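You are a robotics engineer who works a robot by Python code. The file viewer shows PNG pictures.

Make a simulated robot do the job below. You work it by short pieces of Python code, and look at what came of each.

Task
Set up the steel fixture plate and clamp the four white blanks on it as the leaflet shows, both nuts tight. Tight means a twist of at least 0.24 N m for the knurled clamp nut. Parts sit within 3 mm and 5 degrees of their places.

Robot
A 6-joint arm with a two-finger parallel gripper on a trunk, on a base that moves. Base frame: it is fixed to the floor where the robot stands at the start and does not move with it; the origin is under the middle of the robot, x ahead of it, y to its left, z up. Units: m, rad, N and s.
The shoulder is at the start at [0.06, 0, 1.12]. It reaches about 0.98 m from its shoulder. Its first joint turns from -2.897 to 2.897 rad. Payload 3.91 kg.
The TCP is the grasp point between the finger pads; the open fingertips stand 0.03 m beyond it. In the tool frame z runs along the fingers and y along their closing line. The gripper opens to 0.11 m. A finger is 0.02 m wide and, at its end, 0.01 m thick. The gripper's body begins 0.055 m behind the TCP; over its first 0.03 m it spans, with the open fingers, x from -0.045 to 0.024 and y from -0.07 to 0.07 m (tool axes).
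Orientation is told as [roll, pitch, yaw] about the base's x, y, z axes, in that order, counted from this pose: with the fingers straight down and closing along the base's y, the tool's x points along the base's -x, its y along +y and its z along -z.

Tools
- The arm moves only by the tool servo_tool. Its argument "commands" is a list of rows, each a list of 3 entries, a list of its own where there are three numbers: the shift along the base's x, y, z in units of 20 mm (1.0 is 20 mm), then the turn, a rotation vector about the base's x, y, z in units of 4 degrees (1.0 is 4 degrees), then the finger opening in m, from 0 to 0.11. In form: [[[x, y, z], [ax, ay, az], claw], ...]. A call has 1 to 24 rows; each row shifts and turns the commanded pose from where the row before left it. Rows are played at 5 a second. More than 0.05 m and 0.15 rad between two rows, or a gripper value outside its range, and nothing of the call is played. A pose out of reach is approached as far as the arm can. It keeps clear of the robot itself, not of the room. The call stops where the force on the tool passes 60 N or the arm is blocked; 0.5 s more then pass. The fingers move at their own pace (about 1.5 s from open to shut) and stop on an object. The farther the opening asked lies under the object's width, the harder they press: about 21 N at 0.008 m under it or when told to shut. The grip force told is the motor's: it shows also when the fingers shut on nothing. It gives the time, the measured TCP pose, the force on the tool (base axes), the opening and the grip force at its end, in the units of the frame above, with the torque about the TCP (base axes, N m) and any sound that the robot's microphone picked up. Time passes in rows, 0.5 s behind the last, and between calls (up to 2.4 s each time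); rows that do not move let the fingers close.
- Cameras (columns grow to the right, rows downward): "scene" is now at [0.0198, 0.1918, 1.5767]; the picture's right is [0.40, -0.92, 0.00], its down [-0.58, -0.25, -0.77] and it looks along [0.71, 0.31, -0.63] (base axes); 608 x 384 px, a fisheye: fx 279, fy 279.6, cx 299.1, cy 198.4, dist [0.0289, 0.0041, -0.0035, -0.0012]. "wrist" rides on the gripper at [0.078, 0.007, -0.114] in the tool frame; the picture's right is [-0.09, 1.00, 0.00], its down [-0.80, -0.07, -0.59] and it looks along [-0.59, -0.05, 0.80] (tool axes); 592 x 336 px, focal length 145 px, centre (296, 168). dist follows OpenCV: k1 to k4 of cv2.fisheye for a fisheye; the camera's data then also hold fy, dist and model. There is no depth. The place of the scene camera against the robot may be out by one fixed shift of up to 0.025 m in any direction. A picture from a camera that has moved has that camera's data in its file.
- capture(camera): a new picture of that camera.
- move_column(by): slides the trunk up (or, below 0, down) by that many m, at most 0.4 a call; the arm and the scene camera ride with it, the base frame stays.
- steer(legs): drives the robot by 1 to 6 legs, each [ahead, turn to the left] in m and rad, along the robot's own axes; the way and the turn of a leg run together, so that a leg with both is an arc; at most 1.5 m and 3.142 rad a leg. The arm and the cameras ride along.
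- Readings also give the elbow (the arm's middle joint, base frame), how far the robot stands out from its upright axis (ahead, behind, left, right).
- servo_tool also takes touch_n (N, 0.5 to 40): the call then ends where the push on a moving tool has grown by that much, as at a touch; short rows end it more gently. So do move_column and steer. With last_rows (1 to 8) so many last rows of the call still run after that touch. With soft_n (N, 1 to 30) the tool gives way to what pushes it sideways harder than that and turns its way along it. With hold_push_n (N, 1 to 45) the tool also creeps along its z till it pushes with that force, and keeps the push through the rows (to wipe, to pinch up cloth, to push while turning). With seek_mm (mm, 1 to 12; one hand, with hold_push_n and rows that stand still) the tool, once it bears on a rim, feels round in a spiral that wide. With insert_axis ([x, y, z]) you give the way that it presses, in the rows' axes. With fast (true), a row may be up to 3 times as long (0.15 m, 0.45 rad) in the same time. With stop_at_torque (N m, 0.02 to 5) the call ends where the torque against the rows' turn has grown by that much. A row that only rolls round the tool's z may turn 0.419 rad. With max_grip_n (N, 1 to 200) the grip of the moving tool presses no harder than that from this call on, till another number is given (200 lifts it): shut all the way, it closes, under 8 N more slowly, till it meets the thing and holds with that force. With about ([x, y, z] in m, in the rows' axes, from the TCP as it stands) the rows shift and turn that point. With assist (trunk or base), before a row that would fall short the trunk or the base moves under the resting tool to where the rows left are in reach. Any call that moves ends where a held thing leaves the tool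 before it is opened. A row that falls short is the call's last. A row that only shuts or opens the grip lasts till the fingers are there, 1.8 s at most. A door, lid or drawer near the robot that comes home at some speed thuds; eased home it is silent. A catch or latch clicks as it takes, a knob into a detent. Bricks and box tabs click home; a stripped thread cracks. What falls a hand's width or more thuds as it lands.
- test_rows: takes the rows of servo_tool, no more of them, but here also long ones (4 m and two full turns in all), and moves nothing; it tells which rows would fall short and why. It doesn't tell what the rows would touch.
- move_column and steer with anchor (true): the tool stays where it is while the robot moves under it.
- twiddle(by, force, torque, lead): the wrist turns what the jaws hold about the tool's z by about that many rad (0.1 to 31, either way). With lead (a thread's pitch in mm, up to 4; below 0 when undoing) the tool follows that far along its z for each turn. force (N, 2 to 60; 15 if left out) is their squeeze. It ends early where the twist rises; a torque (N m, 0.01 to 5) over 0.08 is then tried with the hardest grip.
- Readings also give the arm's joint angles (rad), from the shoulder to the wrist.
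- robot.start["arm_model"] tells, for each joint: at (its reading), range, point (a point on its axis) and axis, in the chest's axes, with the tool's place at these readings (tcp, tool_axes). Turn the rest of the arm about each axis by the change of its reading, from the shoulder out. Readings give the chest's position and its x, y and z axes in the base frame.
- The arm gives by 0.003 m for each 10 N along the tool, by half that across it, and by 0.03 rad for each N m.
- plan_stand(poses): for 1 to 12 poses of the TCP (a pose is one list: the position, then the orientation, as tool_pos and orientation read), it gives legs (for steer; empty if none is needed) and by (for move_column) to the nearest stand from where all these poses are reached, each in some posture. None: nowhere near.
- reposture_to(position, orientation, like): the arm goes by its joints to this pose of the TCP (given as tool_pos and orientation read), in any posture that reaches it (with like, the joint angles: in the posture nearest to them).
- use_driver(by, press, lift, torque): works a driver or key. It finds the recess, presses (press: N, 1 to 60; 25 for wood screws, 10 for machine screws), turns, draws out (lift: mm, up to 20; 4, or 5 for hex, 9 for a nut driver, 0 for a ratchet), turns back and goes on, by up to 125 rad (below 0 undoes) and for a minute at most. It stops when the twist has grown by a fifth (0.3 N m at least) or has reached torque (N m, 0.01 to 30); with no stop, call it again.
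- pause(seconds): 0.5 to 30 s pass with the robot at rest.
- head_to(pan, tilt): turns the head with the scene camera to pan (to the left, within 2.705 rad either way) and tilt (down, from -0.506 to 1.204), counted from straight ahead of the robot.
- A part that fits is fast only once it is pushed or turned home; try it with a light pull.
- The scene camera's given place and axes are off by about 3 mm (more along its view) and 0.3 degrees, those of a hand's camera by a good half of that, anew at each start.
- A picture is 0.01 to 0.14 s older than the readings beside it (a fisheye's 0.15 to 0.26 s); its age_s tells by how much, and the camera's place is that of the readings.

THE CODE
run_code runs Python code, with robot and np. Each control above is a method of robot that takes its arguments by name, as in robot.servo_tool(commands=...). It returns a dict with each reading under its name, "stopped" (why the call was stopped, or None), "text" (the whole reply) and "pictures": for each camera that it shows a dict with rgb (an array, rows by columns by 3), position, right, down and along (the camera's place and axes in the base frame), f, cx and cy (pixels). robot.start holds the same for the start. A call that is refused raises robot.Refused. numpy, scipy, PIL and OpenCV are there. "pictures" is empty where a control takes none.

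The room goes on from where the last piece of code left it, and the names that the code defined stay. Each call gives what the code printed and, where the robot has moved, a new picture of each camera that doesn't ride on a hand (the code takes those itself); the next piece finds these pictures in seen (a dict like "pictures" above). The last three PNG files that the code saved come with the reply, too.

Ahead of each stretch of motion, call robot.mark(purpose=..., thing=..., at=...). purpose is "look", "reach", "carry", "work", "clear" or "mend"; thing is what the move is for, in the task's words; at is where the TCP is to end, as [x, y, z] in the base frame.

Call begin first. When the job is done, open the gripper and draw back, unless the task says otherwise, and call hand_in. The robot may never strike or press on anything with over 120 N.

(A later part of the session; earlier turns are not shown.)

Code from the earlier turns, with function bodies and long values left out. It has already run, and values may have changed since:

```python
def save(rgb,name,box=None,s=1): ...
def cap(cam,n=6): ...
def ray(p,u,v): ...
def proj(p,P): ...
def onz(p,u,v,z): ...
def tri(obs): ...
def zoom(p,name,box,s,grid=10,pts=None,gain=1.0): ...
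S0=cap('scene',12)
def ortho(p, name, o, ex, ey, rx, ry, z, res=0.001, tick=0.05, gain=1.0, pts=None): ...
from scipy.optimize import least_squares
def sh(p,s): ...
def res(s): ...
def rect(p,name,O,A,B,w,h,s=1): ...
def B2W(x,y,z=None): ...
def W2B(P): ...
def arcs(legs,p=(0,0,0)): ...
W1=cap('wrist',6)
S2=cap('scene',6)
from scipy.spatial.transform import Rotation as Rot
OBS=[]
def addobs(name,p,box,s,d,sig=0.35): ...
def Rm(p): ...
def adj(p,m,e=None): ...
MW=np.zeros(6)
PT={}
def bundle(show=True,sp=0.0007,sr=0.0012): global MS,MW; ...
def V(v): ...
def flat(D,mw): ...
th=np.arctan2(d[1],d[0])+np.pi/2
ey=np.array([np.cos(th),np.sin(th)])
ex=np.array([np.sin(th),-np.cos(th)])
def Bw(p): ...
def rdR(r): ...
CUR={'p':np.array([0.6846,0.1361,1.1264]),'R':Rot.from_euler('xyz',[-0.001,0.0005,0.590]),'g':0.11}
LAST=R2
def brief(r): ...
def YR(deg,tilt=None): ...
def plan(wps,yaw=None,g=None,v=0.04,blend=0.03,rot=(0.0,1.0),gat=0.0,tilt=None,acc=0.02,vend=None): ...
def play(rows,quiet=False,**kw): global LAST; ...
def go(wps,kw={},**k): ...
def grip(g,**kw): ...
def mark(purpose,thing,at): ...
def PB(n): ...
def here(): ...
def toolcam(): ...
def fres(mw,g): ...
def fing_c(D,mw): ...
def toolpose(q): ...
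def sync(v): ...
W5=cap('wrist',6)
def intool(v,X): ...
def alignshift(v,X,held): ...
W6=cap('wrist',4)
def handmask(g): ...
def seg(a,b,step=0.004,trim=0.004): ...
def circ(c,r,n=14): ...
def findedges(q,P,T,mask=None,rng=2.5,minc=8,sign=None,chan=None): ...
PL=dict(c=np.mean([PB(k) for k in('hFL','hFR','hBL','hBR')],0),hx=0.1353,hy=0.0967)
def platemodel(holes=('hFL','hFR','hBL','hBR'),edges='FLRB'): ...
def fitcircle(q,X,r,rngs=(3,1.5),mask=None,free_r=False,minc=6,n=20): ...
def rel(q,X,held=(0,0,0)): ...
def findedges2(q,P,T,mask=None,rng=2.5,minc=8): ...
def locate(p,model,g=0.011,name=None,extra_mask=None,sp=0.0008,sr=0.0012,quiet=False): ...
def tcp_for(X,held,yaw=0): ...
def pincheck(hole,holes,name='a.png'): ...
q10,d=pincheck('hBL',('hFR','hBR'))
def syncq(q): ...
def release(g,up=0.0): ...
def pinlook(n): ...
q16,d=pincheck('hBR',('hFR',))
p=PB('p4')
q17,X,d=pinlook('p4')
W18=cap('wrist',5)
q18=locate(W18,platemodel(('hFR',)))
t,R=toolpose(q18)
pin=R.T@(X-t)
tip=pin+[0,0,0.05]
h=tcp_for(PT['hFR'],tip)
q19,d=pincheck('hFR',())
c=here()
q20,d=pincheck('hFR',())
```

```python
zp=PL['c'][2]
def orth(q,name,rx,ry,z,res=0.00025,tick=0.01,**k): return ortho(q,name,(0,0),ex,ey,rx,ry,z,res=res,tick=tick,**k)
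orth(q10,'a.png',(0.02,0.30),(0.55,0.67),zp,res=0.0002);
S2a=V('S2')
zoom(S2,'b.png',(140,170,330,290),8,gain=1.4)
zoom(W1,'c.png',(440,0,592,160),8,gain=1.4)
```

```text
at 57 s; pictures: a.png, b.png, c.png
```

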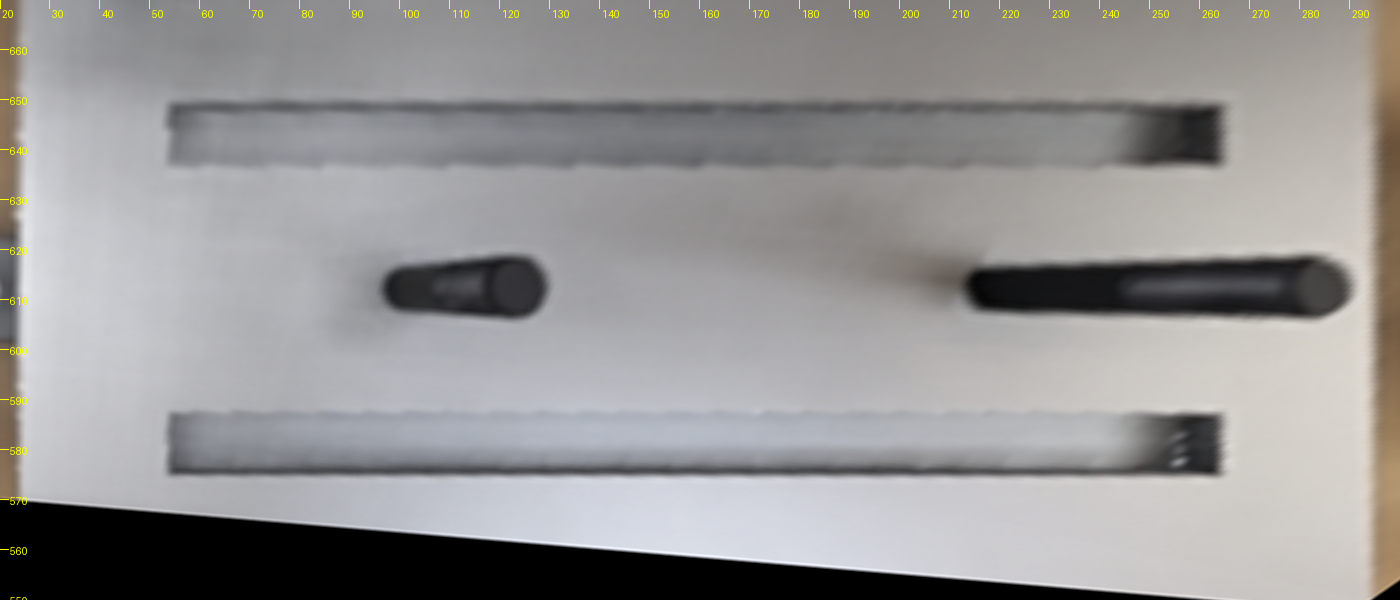

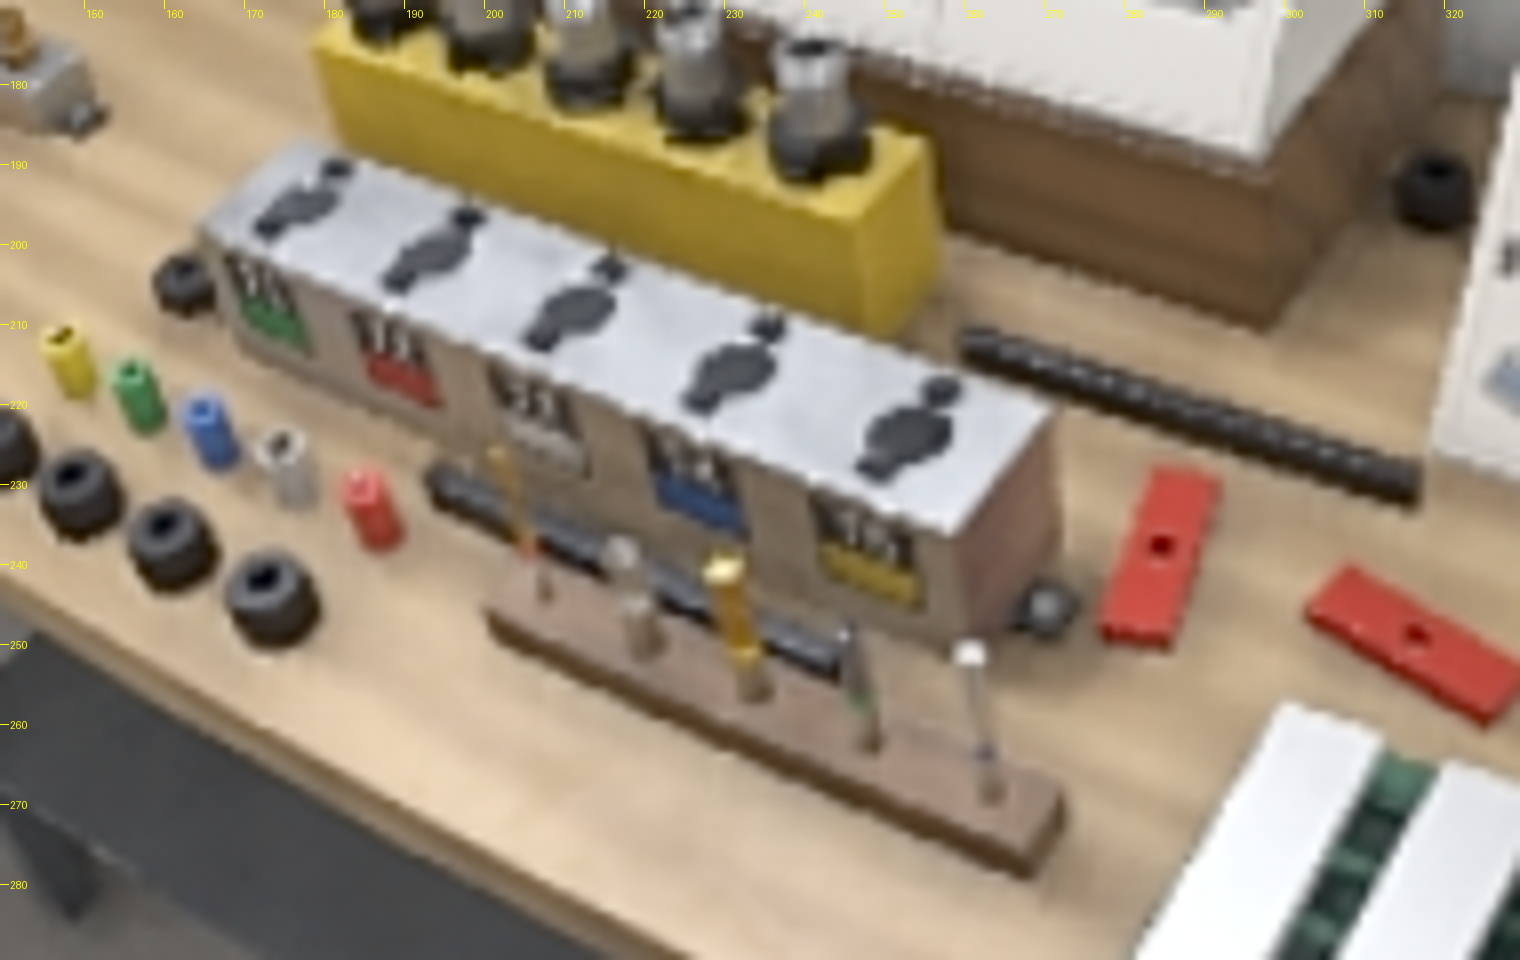

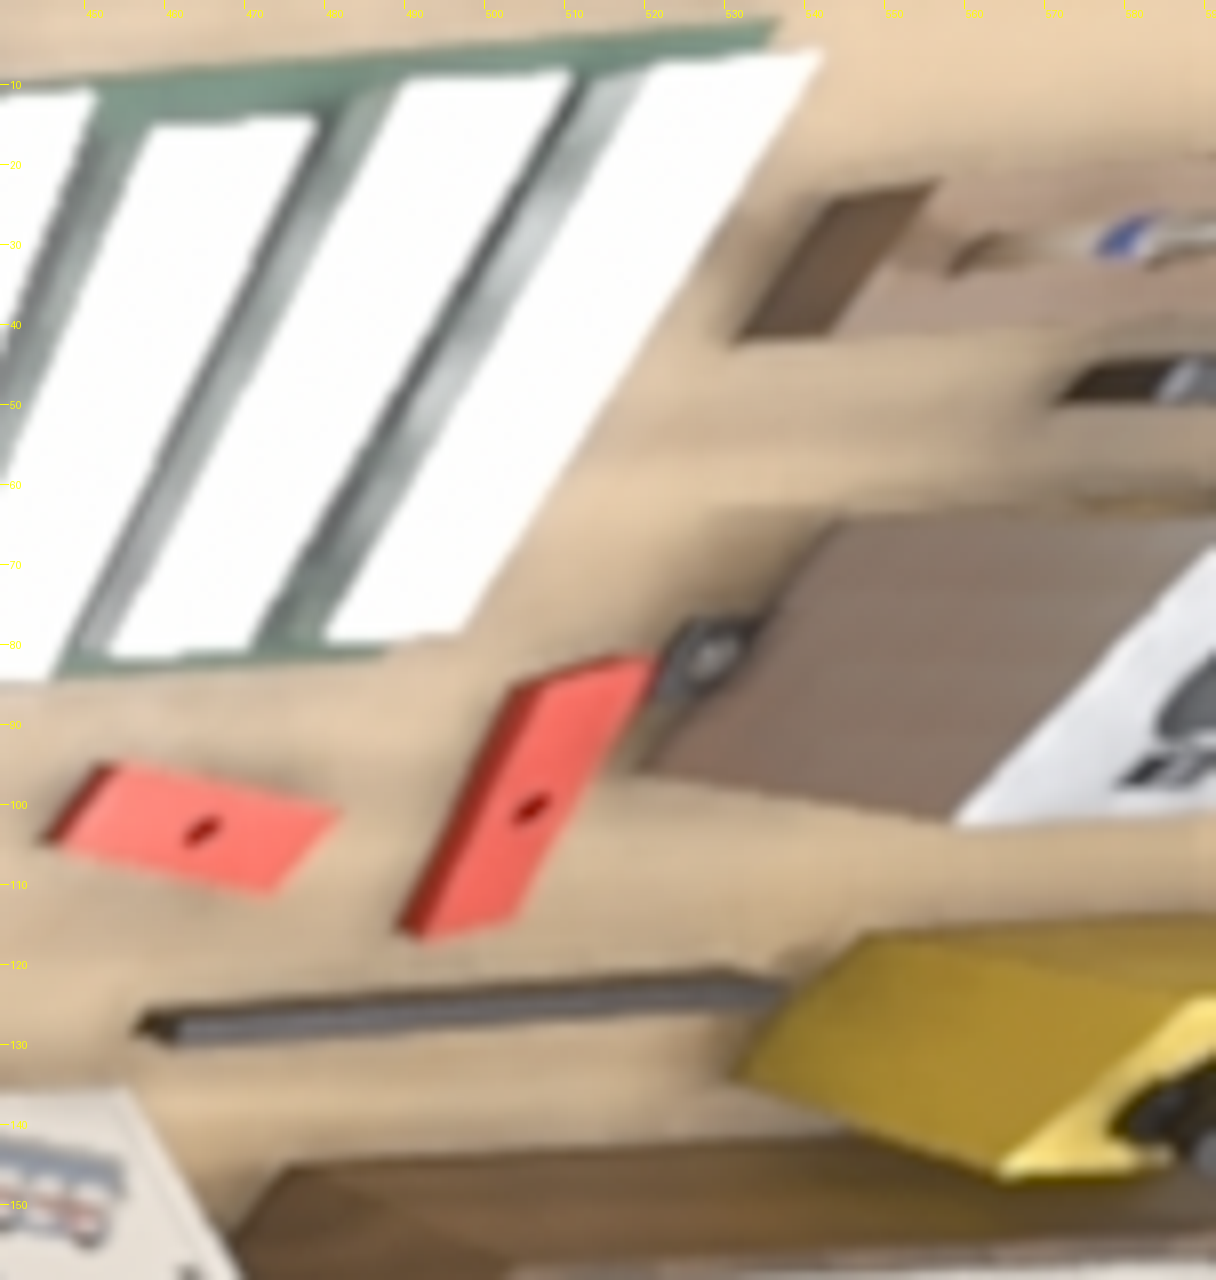

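```python
addobs('S2',S2,(140,170),8,dict(st1=(1417,635),st2=(1162,544),rkFRt=(950,533),rkBRt=(1057,406),rkFLt=(197,228),rkBLt=(312,139),rkFRb=(958,648),cbFRt=(1030,845),cbBRt=(1064,788),cbFRb=(1030,878),
   c5=(969,654),c3=(724,569),c2=(620,550),c1=(497,455),c4=(847,630),yFRt=(861,220),yBRt=(927,140),nutA=(188,270),nutB=(1436,166),redc=(366,479),pa2Lt=(433,466),pa1Rt=(1419,476),pa1Lt=(966,333),lfBL=(1432,450)),0.5)
addobs('S0',S0,(0,120),4.5,dict(rkFRt=(917,685),rkBRt=(925,599),rkFLt=(406,706),rkBLt=(436,625),cbFRt=(1037,815),cbBRt=(1033,783),cbFRb=(1039,835),c5=(970,738),c3=(818,755),c2=(755,771),c1=(665,750),c4=(895,757),yFRt=(783,545),yBRt=(780,490),nutA=(399,730),nutB=(1026,402),redc=(580,799),pa2Lt=(603,770),pa1Rt=(1105,553),pa1Lt=(838,580),lfBL=(1097,540)),0.6)
addobs('W1',W1,(440,0),8,dict(st1=(203,830),st2=(531,809),rkBRt=(953,828),rkFRb=(835,521),cbFRt=(943,178),cbBRt=(831,338),cbFRb=(830,198),yFRt=(995,1175),pa1Rt=(176,1034),lfBL=(128,1087)),0.5)
addobs('W5',W5,(320,70),7,dict(cbFRt=(1522,283),cbBRt=(1390,437),cbFRb=(1386,270),rkFRb=(1426,551),pa1Rt=(742,990),pa1Lt=(1418,952)),0.7)
OBS[:]=[o for o in OBS if not(o[1]=='yFRt' and o[0]=='W1')]
bundle(False)
for n in('st1','st2','rkFRt','rkBRt','rkFLt','rkBLt','rkFRb','cbFRt','cbBRt','cbFRb','c1','c2','c3','c4','c5','yFRt','yBRt','nut1','nutA','nutB','redc','pa2Lt','pa1Rt','pa1Lt','lfBL','hFL','hBR'): print(n,np.round(PB(n)*1000,1))
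```

```text
MW [-0.6  2.1 -1.1 -1.8  1.6  3. ] +- [0.3 1.1 1.7 1.9 1.6 1.7] MS [  4.7 -16.9  -6.3   1.7  -1.3  -2.9] rms 0.52
S2 [ 0.7 -0.6 -0.5 -1.5 -0.8 -0.5] [('rkFRb', array([0.3, 1.5]))]
st1 [-208.   694.5  890.8]
st2 [-315.2  694.6  890.3]
rkFRt [-350.7  608.7  962.3]
rkBRt [-353.6  687.6  955.1]
rkFLt [-755.6  619.1  947.8]
rkBLt [-766.   702.3  937.8]
rkFRb [-363.   620.1  876.1]
cbFRt [-285.5  541.8  902. ]
cbBRt [-288.8  572.3  899.2]
cbFRb [-287.8  542.9  879.7]
c1 [-508.6  555.4  978. ]
c2 [-453.4  551.5  958.7]
c3 [-409.1  556.   966.8]
c4 [-363.1  560.2  954.8]
c5 [-310.4  556.5  974.7]
yFRt [-447.5  707.4  995.8]
yBRt [-475.8  793.9  965.9]
nut1 [-84.2 736.9 897.8]
nutA [-801.9  634.6  895.8]
nutB [-301.6  936.7  909.9]
redc [-601.4  559.1  918.5]
pa2Lt [-603.   595.2  895.4]
pa1Rt [-237.4  765.9  896.8]
pa1Lt [-442.4  759.7  899.6]
lfBL [-243.1  791.6  886.2]
hFL [ 47.2 536.8 908.3]
hBR [271.2 687.4 908.3]
at 57 s; pictures: none, as the robot has not moved
```

```python
def zp_(box,s,x,y): return box[0]+x/s-0.5,box[1]+y/s-0.5
def upr(q,P,u,v):
    zs=np.linspace(P[2]-0.02,P[2]+0.2,2201); e=np.linalg.norm(proj(q,np.c_[np.full_like(zs,P[0]),np.full_like(zs,P[1]),zs])-[u,v],axis=1); i=e.argmin(); return zs[i],e[i]
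q=V('W1'); f=lambda x,y: zp_((440,0),8,x,y)
for zt in(0.878,0.881):
    print('zt',zt)
    for n,b,t in(('rack BR',(637,767),(953,828)),('cb BR',(732,343),(831,338)),('cb FR',(830,198),(943,178)),('pa2 back',(1058,404),(1160,402)),('pa2 front',(1098,364),(1192,358)),('pa1 back',(133,1032),(172,1047)),('pa1 front',(150,1010),(188,1024)),('yel BR',(732,1075),(995,1175))):
        P=onz(q,*f(*b),zt); print(' ',n,np.round(W2B(P)*1000,1),np.round(upr(q,P,*f(*t)),4))
    print('  rack FR',np.round(W2B(onz(q,*f(835,521),zt))*1000,1),'yel FR',np.round(W2B(onz(q,*f(862,933),zt))*1000,1))
orth(q10,'a.png',(-0.47,-0.03),(0.64,0.84),0.879,res=0.0003);
orth(V('S2'),'b.png',(-0.9,-0.22),(0.48,0.84),0.879,res=0.00045,tick=0.02,gain=1.3);
zoom(W5,'c.png',(470,80,592,240),7,gain=1.3)
```

```text
zt 0.878
  rack BR [-356.6  685.8  878. ] [0.9522 1.4294]
  cb BR [-290.1  572.4  878. ] [0.8985 0.3265]
  cb FR [-289.7  542.8  878. ] [0.8991 0.4284]
  pa2 back [-397.   592.2  878. ] [0.8966 0.2358]
  pa2 front [-398.9  583.4  878. ] [0.8946 0.1039]
  pa1 back [-241.1  772.4  878. ] [0.8943 0.1797]
  pa1 front [-242.4  763.7  878. ] [0.8936 0.1491]
  yel BR [-489.2  805.   878. ] [0.9496 2.1326]
  rack FR [-358.7  617.7  878. ] yel FR [-486.9  749.3  878. ]
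zt 0.881
  rack BR [-352.4  685.1  881. ] [0.9547 1.4294]
  cb BR [-286.4  572.4  881. ] [0.9013 0.3266]
  cb FR [-286.  543.  881.] [0.9019 0.4278]
  pa2 back [-392.5  592.1  881. ] [0.8994 0.234 ]
  pa2 front [-394.4  583.4  881. ] [0.8975 0.1031]
  pa1 back [-237.8  771.   881. ] [0.8972 0.1797]
  pa1 front [-239.1  762.4  881. ] [0.8965 0.1494]
  yel BR [-484.1  803.4  881. ] [0.9521 2.1326]
  rack FR [-354.5  617.4  881. ] yel FR [-481.9  748.1  881. ]
at 57 s; pictures: a.png, b.png, c.png
```

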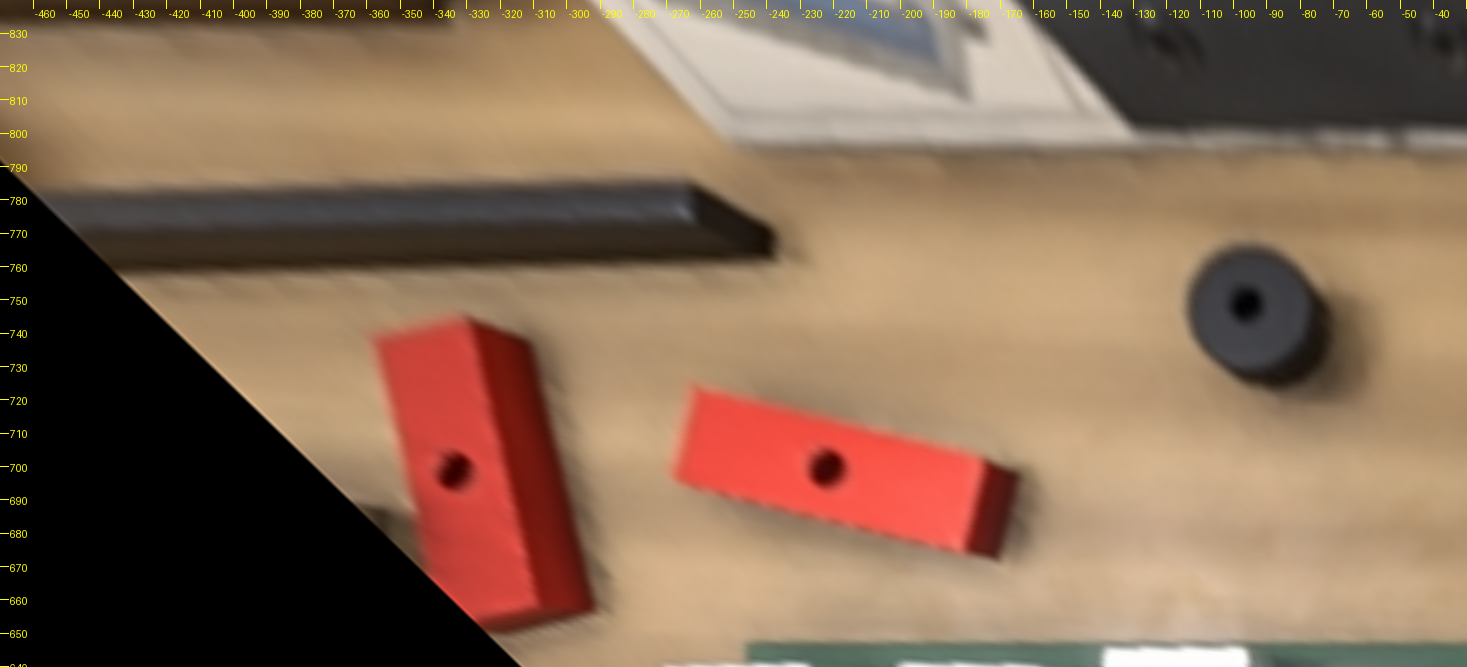

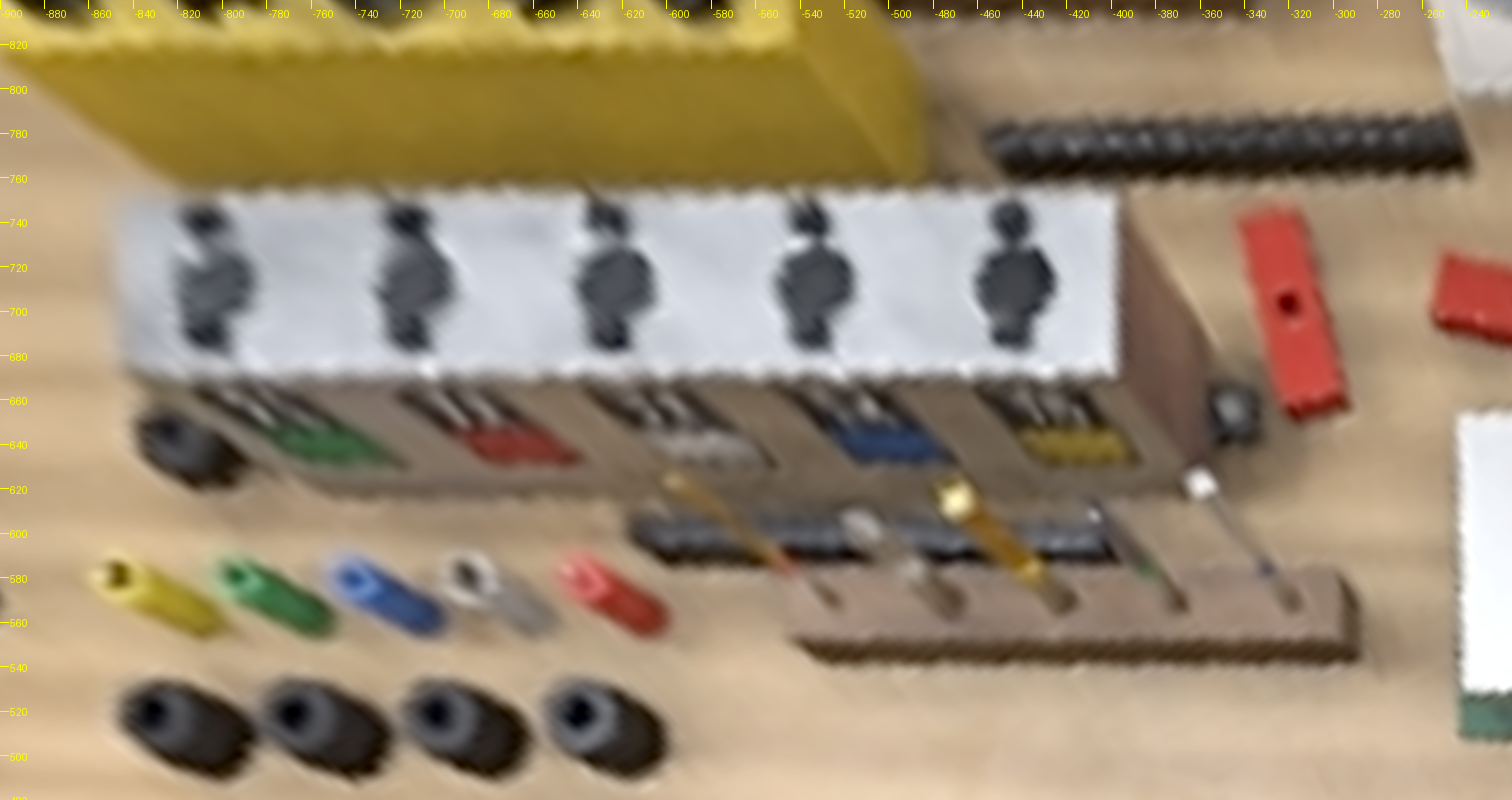

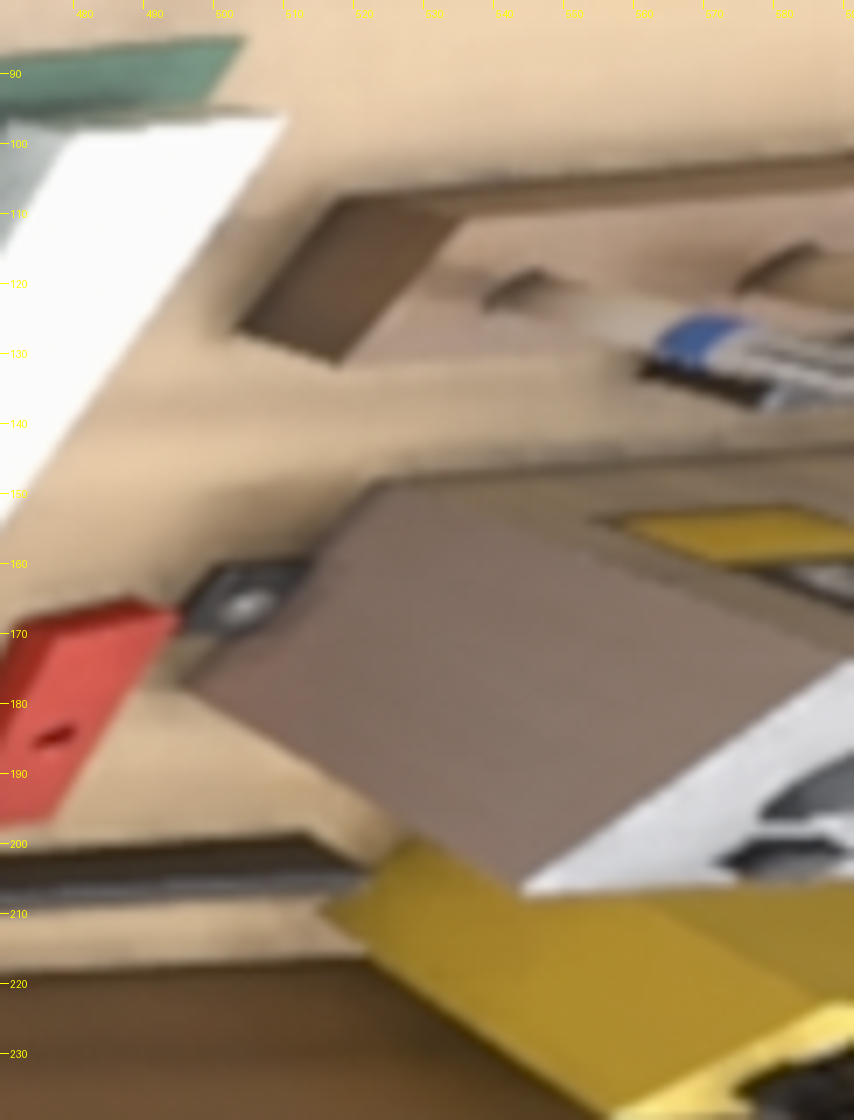

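```python
syncq(q20); c=here(); CUR['R']=Rot.from_euler('xyz',np.radians([0.12,-0.34,0.25])+[0,0,th])
mark('clear','dowel pin 4',[c[0],c[1],1.0])
rows=plan([[c[0],c[1],1.025],[-0.342,0.7645,1.025],[-0.342,0.7645,0.945]],yaw=91,g=0.026,blend=0.04,rot=(0.1,0.85),v=0.045,vend=0.012)
print(len(rows),robot.test_rows(commands=rows)['text'])
release(0.026)
mark('reach','black parallel 1',[-0.342,0.7645,0.92])
play(rows)
W21=cap('wrist',5); q21=adj(W21,MW); t,R=toolpose(q21); print(np.round(W2B(t)*1000,1))
zoom(q21,'a.png',(0,0,592,230),2.6,50,gain=1.2)
orth(q21,'b.png',(-0.47,-0.21),(0.70,0.83),0.897,res=0.0002,gain=1.3);
```

```text
20 every row is in reach
t 62.1 stop: None | tcp B [-344.4  765.8  944.3] cmd [-342.   764.5  945. ] rpy [ 0.23  0.29 91.18] F(B) [-0.5 -0.8  0.1] T(B) [ 0.01  0.   -0.01] w 0.0257 gf 0.0
   > joints allow a turn about the tool's z of: [3.84, -2.094]
[-343.8  766.   944.5]
at 62 s; pictures: scene, a.png, b.png
```

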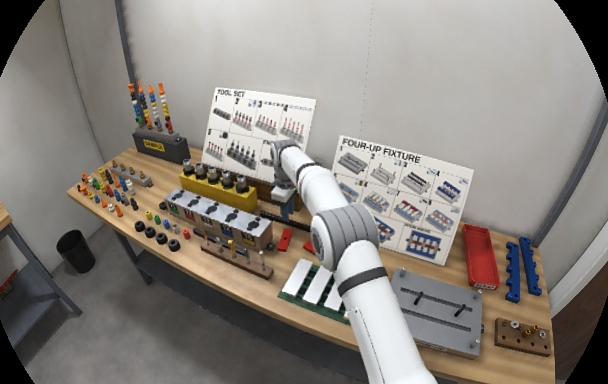

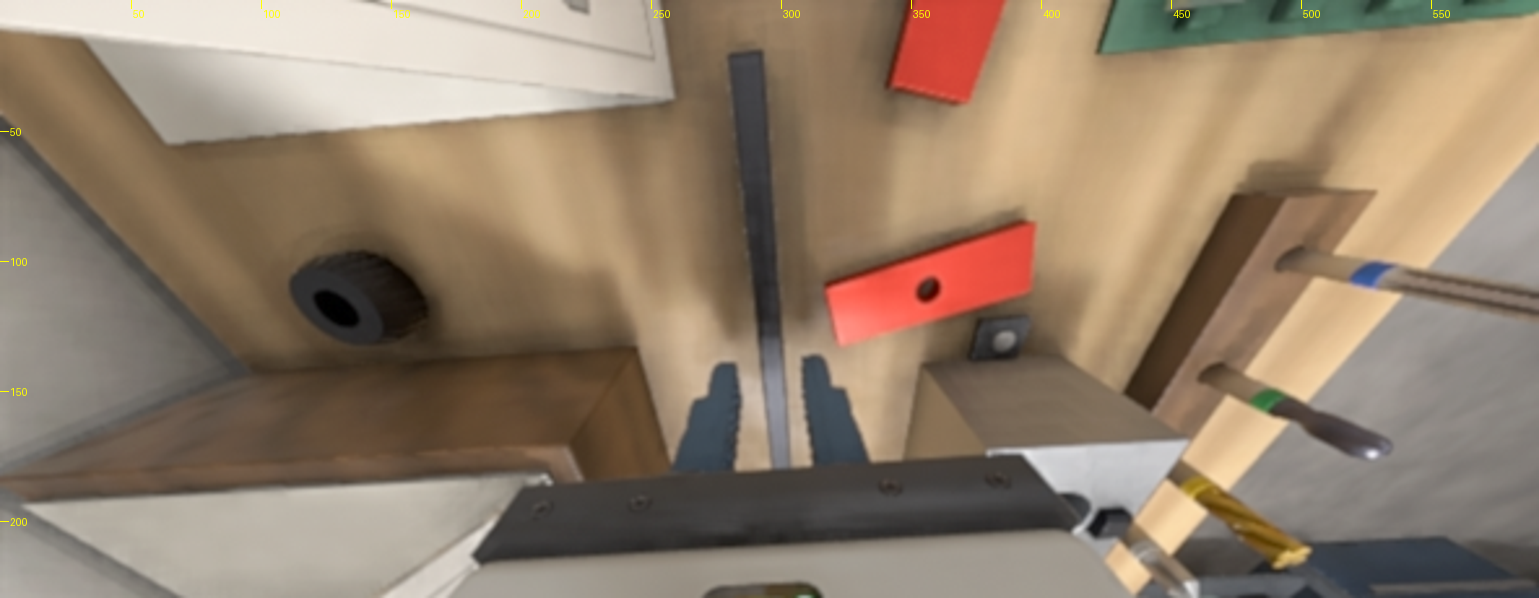

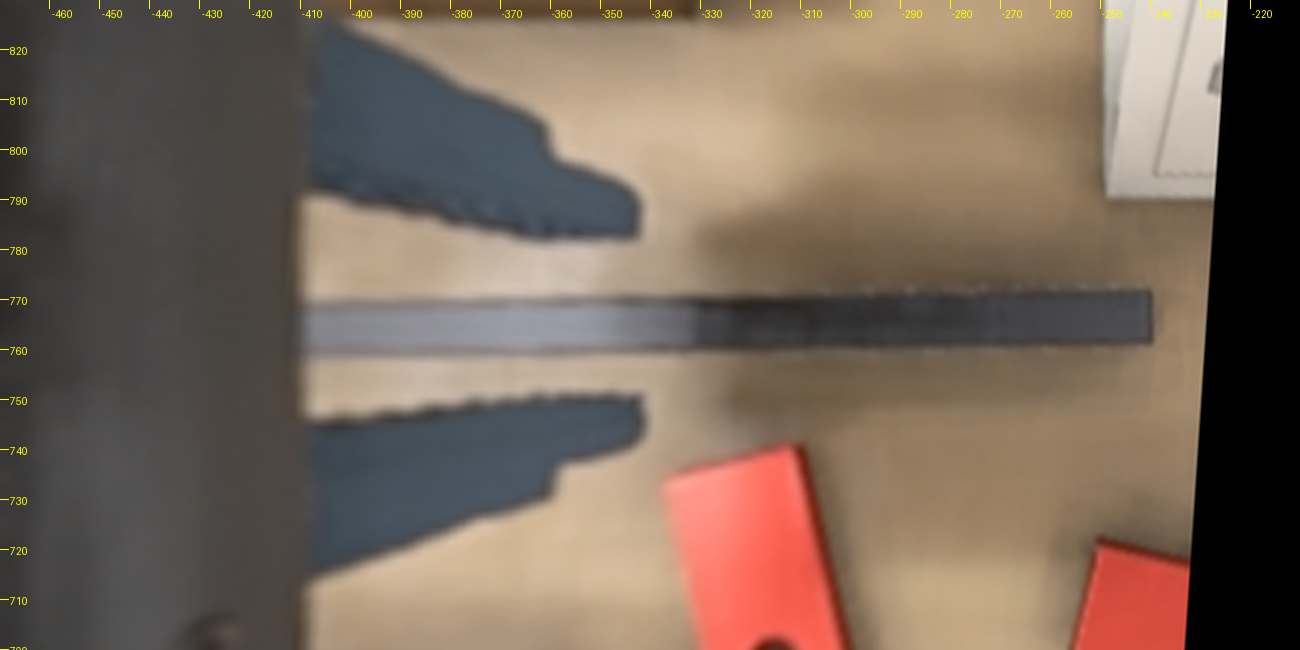

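```python
q=V('W5'); f=lambda x,y: zp_((320,70),7,x,y)
print('W5 bottom front L,R',W2B(onz(q,*f(1357,903),0.878))*1000,W2B(onz(q,*f(706,946),0.878))*1000)
q=V('W1'); f=lambda x,y: zp_((440,0),8,x,y)
print('W1 bottom front L,R',W2B(onz(q,*f(728,968),0.878))*1000,W2B(onz(q,*f(150,1010),0.878))*1000)
orth(locate(W6,platemodel(('hFR',))),'a.png',(-0.50,-0.22),(0.72,0.82),0.878,res=0.0002,gain=1.3);
zoom(q21,'b.png',(300,60,592,240),5.2,gain=1.2,pts=[proj(q21,PT[n]) for n in('st2','cbFRt','cbBRt','cbFRb','rkFRb','c4','c3','c2','c5')])
```

```text
W5 bottom front L,R [-450.54534918  762.53082171  878.        ] [-239.42519895  766.27663439  878.        ]
W1 bottom front L,R [-449.24689611  759.97413157  878.        ] [-242.42486468  763.7454986   878.        ]
edges 114 rms px 0.16 corr [-0.5  0.2  0.9 -0.3 -0.4  0.4  0.3] tool [ 47.5 537.7 974. ] [ 0.15 -0.12  0.27]
at 62 s; pictures: a.png, b.png
```

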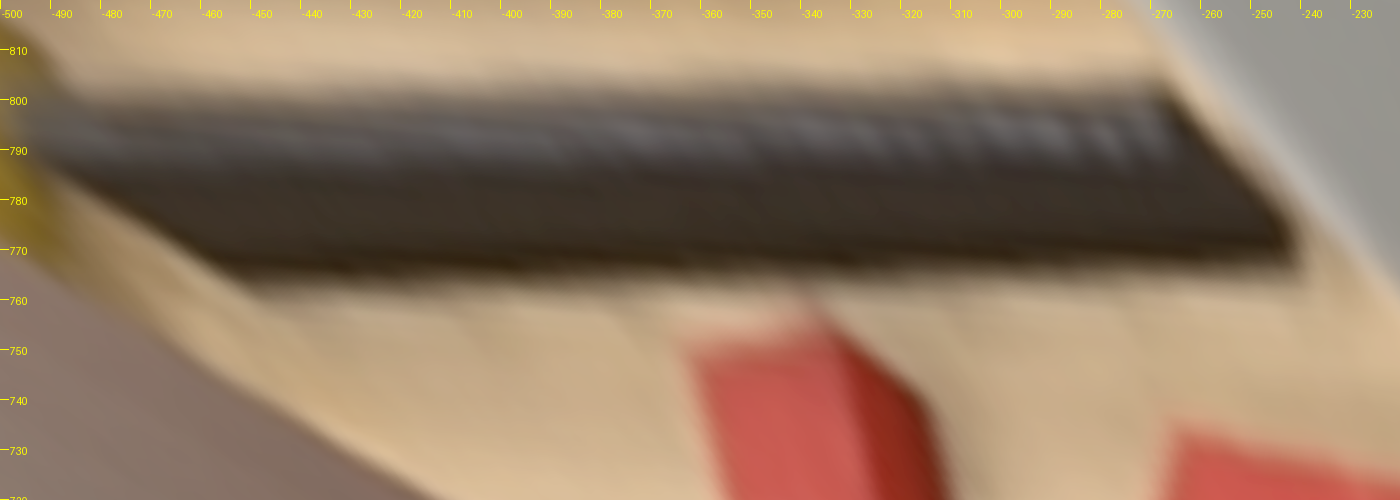

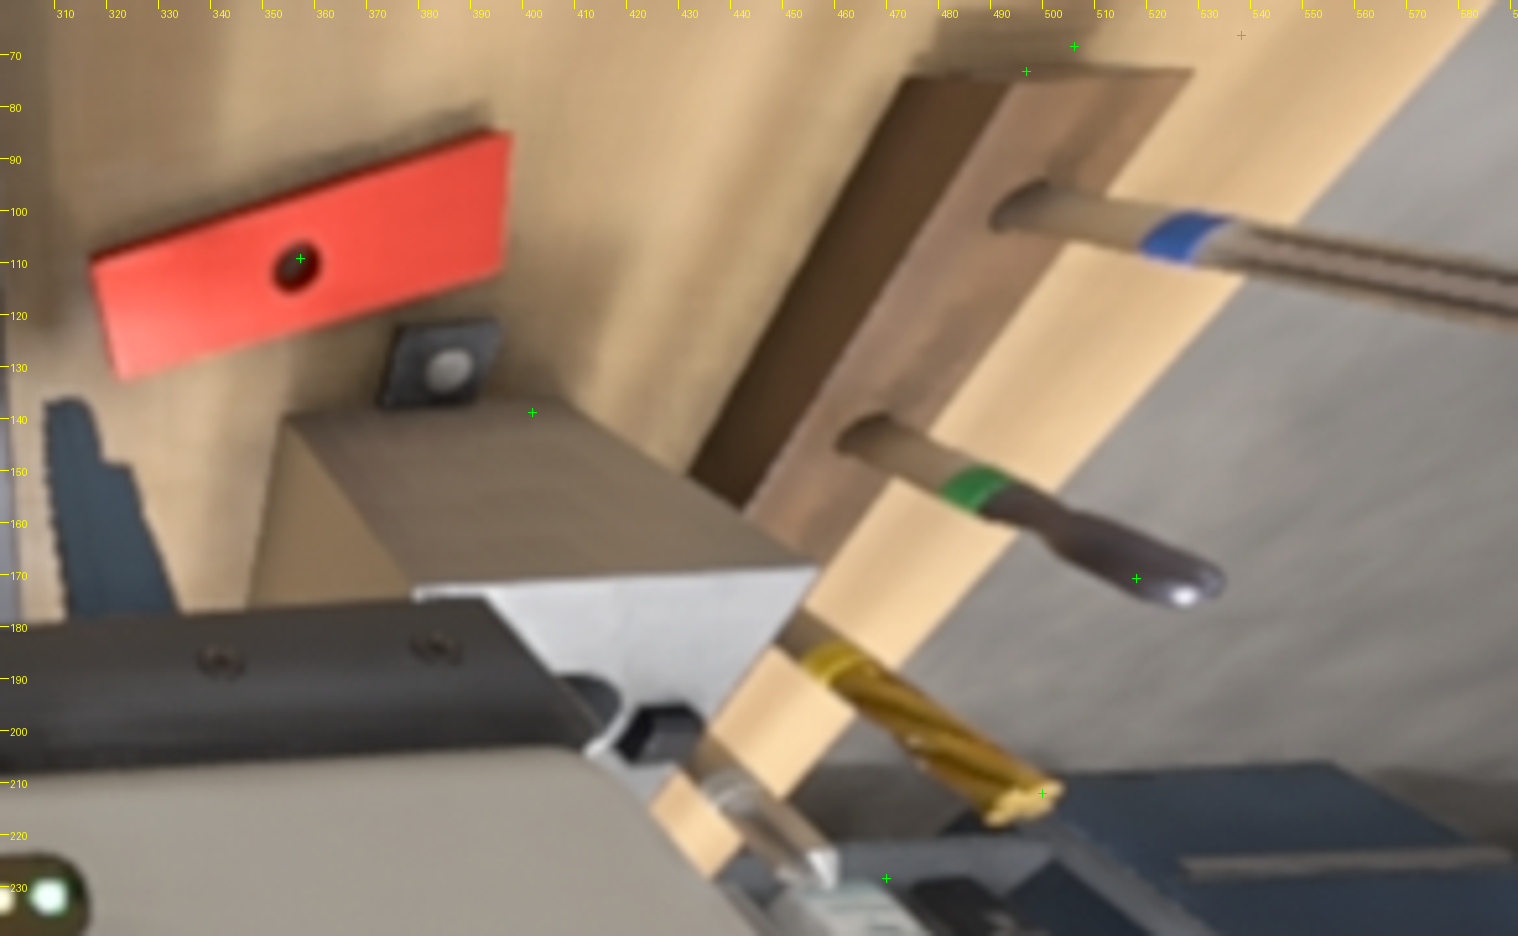

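```python
addobs('W21',W21,(300,60),5.2,dict(st2=(297,267),cbFRt=(1197,69),cbBRt=(1017,82),rkFRb=(566,396),rkFRt=(820,566),rkBRt=(414,590),c4=(1195,585),c3=(1022,803),c2=(824,866)),0.6)
OBS[:]=[o for o in OBS if not(o[1]=='rkFRb' and o[0]=='S2')]
bundle(False)
for n in('st1','st2','rkFRt','rkBRt','rkFRb','cbFRt','cbBRt','cbFRb','c1','c2','c3','c4','c5','nutA','hFL','hBR'): print(n,np.round(PB(n)*1000,1))
q21=adj(W21,MW); syncq(q21); CUR['R']=rdR(LAST)
go([[-0.3445,0.7651,0.931],[-0.3445,0.7651,0.9192]],yaw=90.75,v=0.01,acc=0.008,blend=0.003,rot=(0,0.5))
grip(0.0)
W22=cap('wrist',5); q22=adj(W22,MW); t,R=toolpose(q22); print(np.round(W2B(t)*1000,1))
orth(q22,'a.png',(-0.42,-0.22),(0.73,0.80),0.896,res=0.00015,gain=1.3);
```

```text
MW [-0.7  2.1 -1.3 -1.7  1.9  2.9] +- [0.2 1.1 1.7 1.9 1.3 1.5] MS [  5.1 -17.4  -8.6   1.8  -3.   -2.5] rms 0.5
S0 [-0.3  0.8  0.7  1.5 -0.   0.5] [('cbFRt', array([-1.6,  0.7]))]
st1 [-209.3  694.9  890.1]
st2 [-316.5  694.7  889.9]
rkFRt [-357.3  615.9  952.8]
rkBRt [-356.6  688.4  954. ]
rkFRb [-355.4  617.2  880.8]
cbFRt [-289.7  542.   899.6]
cbBRt [-289.9  572.1  898.9]
cbFRb [-289.4  542.8  879. ]
c1 [-510.8  554.8  978.4]
c2 [-459.6  555.6  951.3]
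c3 [-412.   556.4  966.3]
c4 [-361.4  556.3  959.2]
c5 [-312.1  556.4  974.5]
nutA [-804.6  633.5  896.9]
hFL [ 46.8 536.7 908.1]
hBR [271.1 687.5 908.1]
t 63.1 stop: None | tcp B [-345.9  765.3  919.2] cmd [-344.5  765.1  919.2] rpy [-0.29  0.11 90.67] F(B) [ 0.1 -0.6 -0.6] T(B) [0.03 0.03 0.05] w 0.0257 gf 0.1
   > joints allow a turn about the tool's z of: [3.84, -2.094]
t 63.9 stop: None | tcp B [-345.5  765.7  918.8] cmd [-344.5  765.1  919.2] rpy [ 6.000e-02 -4.000e-01  9.067e+01] F(B) [ 0.6  0.4 -0.1] T(B) [0.04 0.01 0.05] w 0.0118 gf 21.1
   > mean force: [-0.36, -0.23, 0.08]
   > joints allow a turn about the tool's z of: [3.84, -2.094]
[-344.6  765.2  919.3]
at 64 s; pictures: scene, a.png
```

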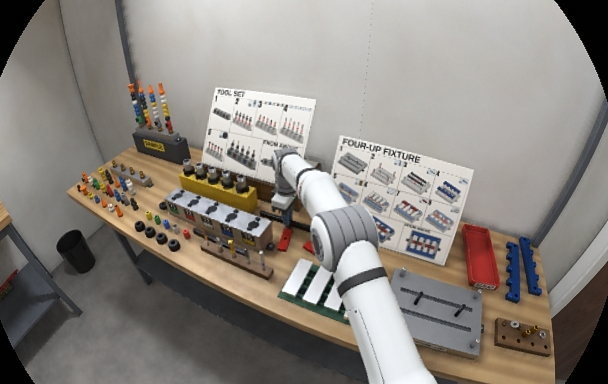

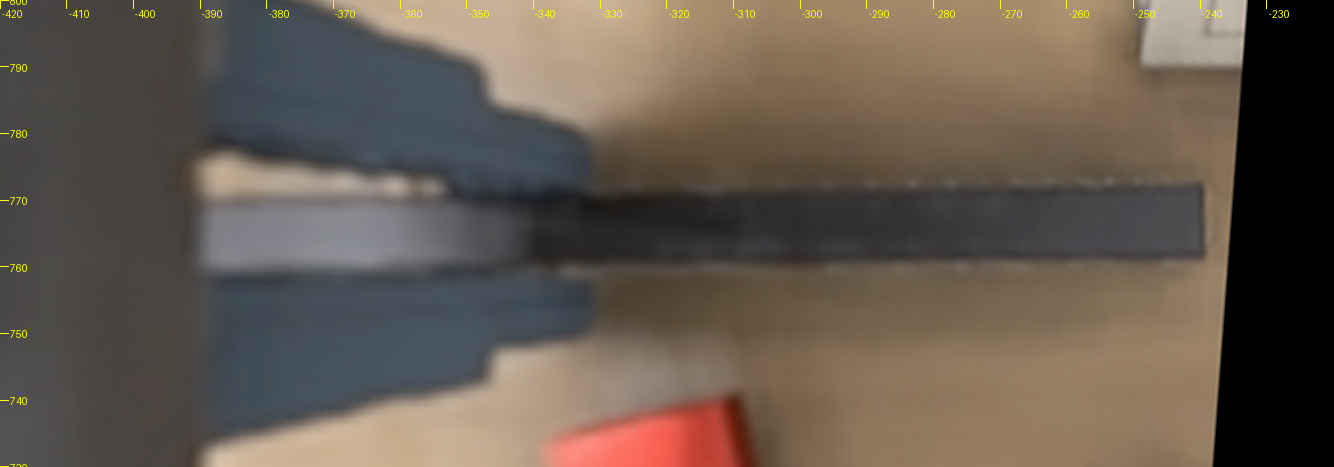

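```python
def boxfit(q,c,yaw,L,Wd,sides='FBR',mask=None,rngs=(3,1.5),free=(1,1,1,0,1),span=(-.5,.5),minc=5):
    """fit a level rectangle (bench frame centre c, yaw in deg, length L along its x, width Wd) to edges; free: x,y,yaw,L,W"""
    x=np.array([c[0],c[1],np.radians(yaw),L,Wd]); z=c[2]; x0=x.copy()
    def model(x):
        u=np.array([np.cos(x[2]),np.sin(x[2])]); v=np.array([-u[1],u[0]]); P=[];T=[]
        for s in sides:
            if s in 'FB':
                for a in np.linspace(span[0]+0.02,span[1]-0.02,max(6,int(L*(span[1]-span[0])/0.003))): P.append(x[:2]+a*x[3]*u+(0.5 if s=='B' else -0.5)*x[4]*v); T.append(u)
            else:
                for a in np.linspace(-.3,.3,max(5,int(Wd/0.003))): P.append(x[:2]+a*x[4]*v+(0.5 if s=='R' else -0.5)*x[3]*u); T.append(v)
        P=np.array(P);T=np.array(T)
        return np.c_[P@np.array([ex,ey]),np.full(len(P),z)],np.c_[T@np.array([ex,ey]),np.zeros(len(P))]
    sg=np.where(np.array(free)>0,np.array([.01,.01,.1,.003,.003]),1e-5)
    for rng in rngs:
        P,T=model(x); I,E,N=findedges(q,P,T,mask,rng=rng,minc=minc)
        o=least_squares(lambda x: np.r_[np.sum((proj(q,model(x)[0][I])-E)*N,1)/0.4,(x-x0)/sg],x,x_scale=[.001,.001,.01,.001,.001],loss='soft_l1'); x=o.x
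    print('box',np.round(x[:2]*1000,2),'yaw',np.round(np.degrees(x[2]),2),'L,W',np.round(x[3:]*1000,1),'n',len(I),'rms',np.round(np.median(abs(o.fun[:-5]))*.6,2))
    return x,E
x,E=boxfit(q22,[-0.3445,0.765,0.896],0.7,0.210,0.0115,mask=handmask(0.012))
t,R=toolpose(q22)
def heldpose(q,x,z):
    t,R=toolpose(q); u=np.r_[B2W(np.cos(x[2]),np.sin(x[2])),0]
    return R.T@(Bw([x[0],x[1],z])-t),R.T@u
HP,HU=heldpose(q22,x,0.896); print(np.round(HP*1000,1),np.round(HU,4))
GC={'F':np.array([0.1592,0.5813,zp]),'B':np.array([0.1592,0.6432,zp])}
syncq(q22); c=here()
h=tcp_for(Bw(GC['B']+[0,0,0.018+0.005]),HP,90)
mark('carry','black parallel 1',h-[0,0,0.013])
go([[c[0],c[1],1.015],[h[0],h[1],1.015],h],yaw=90,blend=0.035,v=0.04,acc=0.015,vend=0.010)
W23=cap('wrist',5); q23=locate(W23,platemodel((),'FRB'),name='a.png')
orth(q23,'b.png',(0.10,0.31),(0.56,0.70),zp,res=0.00015,gain=1.0);
```

```text
box [-344.3   765.55] yaw 0.66 L,W [210.   11.1] n 63 rms 0.2
[ 0.4 -0.3 23.3] [ 1.      0.0014 -0.0064]
t 68.4 stop: None | tcp B [158.7 642.6 953. ] cmd [158.8 642.9 954.4] rpy [-0.29 -0.23 89.81] F(B) [-0.  -0.6 -3.4] T(B) [0.03 0.01 0.  ] w 0.0118 gf 21.3
   > joints allow a turn about the tool's z of: [4.538, -1.396]
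edges 81 rms px 0.09 corr [ 0.   0.  -0.4 -0.  -0.1  0.4  0.3] tool [160.6 642.3 954. ] [-0.26 -0.25 89.7 ]
at 68 s; pictures: scene, a.png, b.png
```

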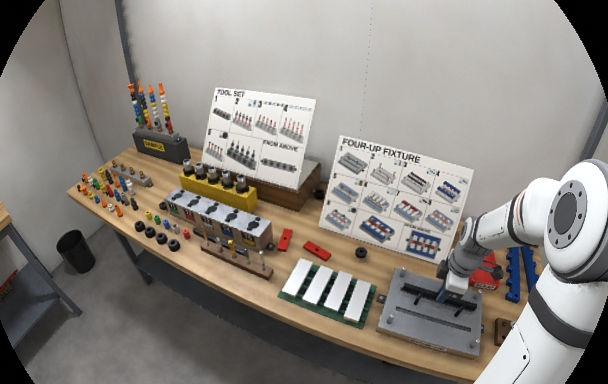

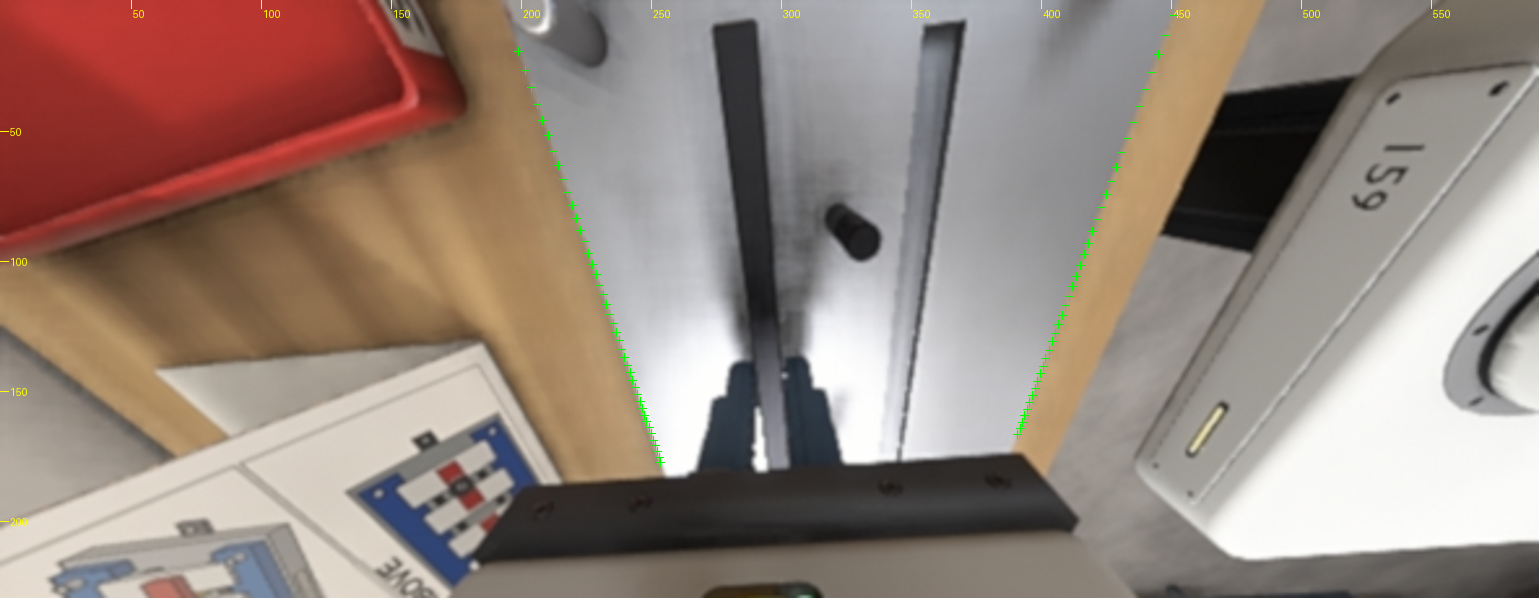

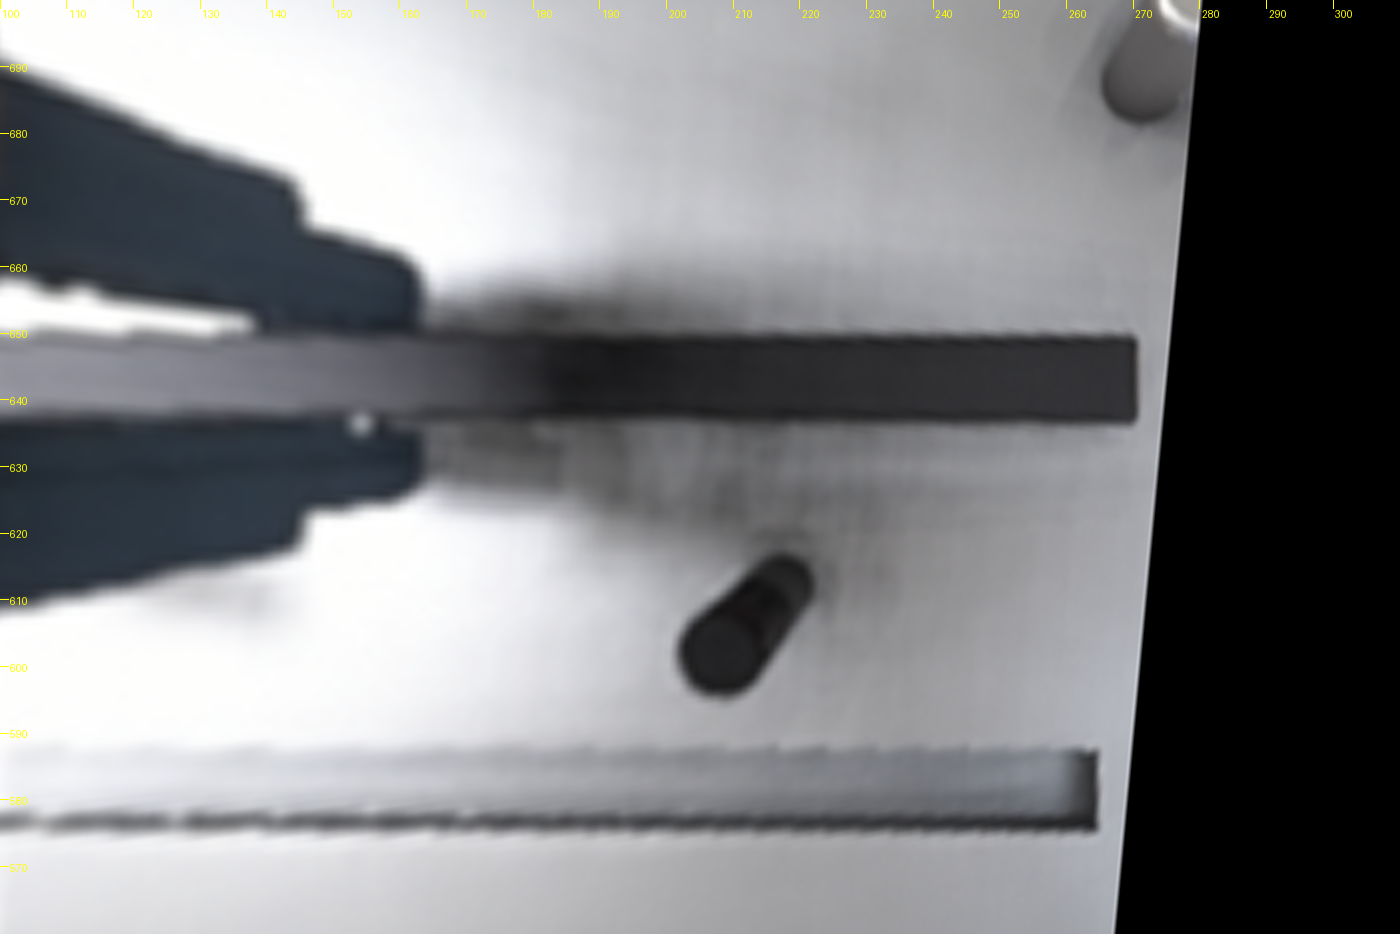

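```python
t,R=toolpose(q23); ztop=(t+R@HP)[2]; print(ztop)
x,E=boxfit(q23,W2B(t+R@HP),-0.2,0.210,0.0115,mask=handmask(0.012))
print(np.round(heldpose(q23,x,ztop)[0]*1000,2))
xg,Eg=boxfit(q23,GC['F'],0,0.211,0.0127,sides='R',free=(1,0,0,0,0))
print('tilt of bar deg',np.degrees((R@HU)[2]))
zoom(q23,'a.png',(260,0,380,190),5,pts=np.vstack([E,Eg]))
```

```text
0.9306907718375013
box [161.07 642.49] yaw -0.3 L,W [210.   11.4] n 62 rms 0.13
[ 0.62 -0.12 23.3 ]
box [159.1 581.3] yaw -0.0 L,W [211.   12.7] n 5 rms 0.12
tilt of bar deg 0.12293319929682674
at 68 s; pictures: a.png
```

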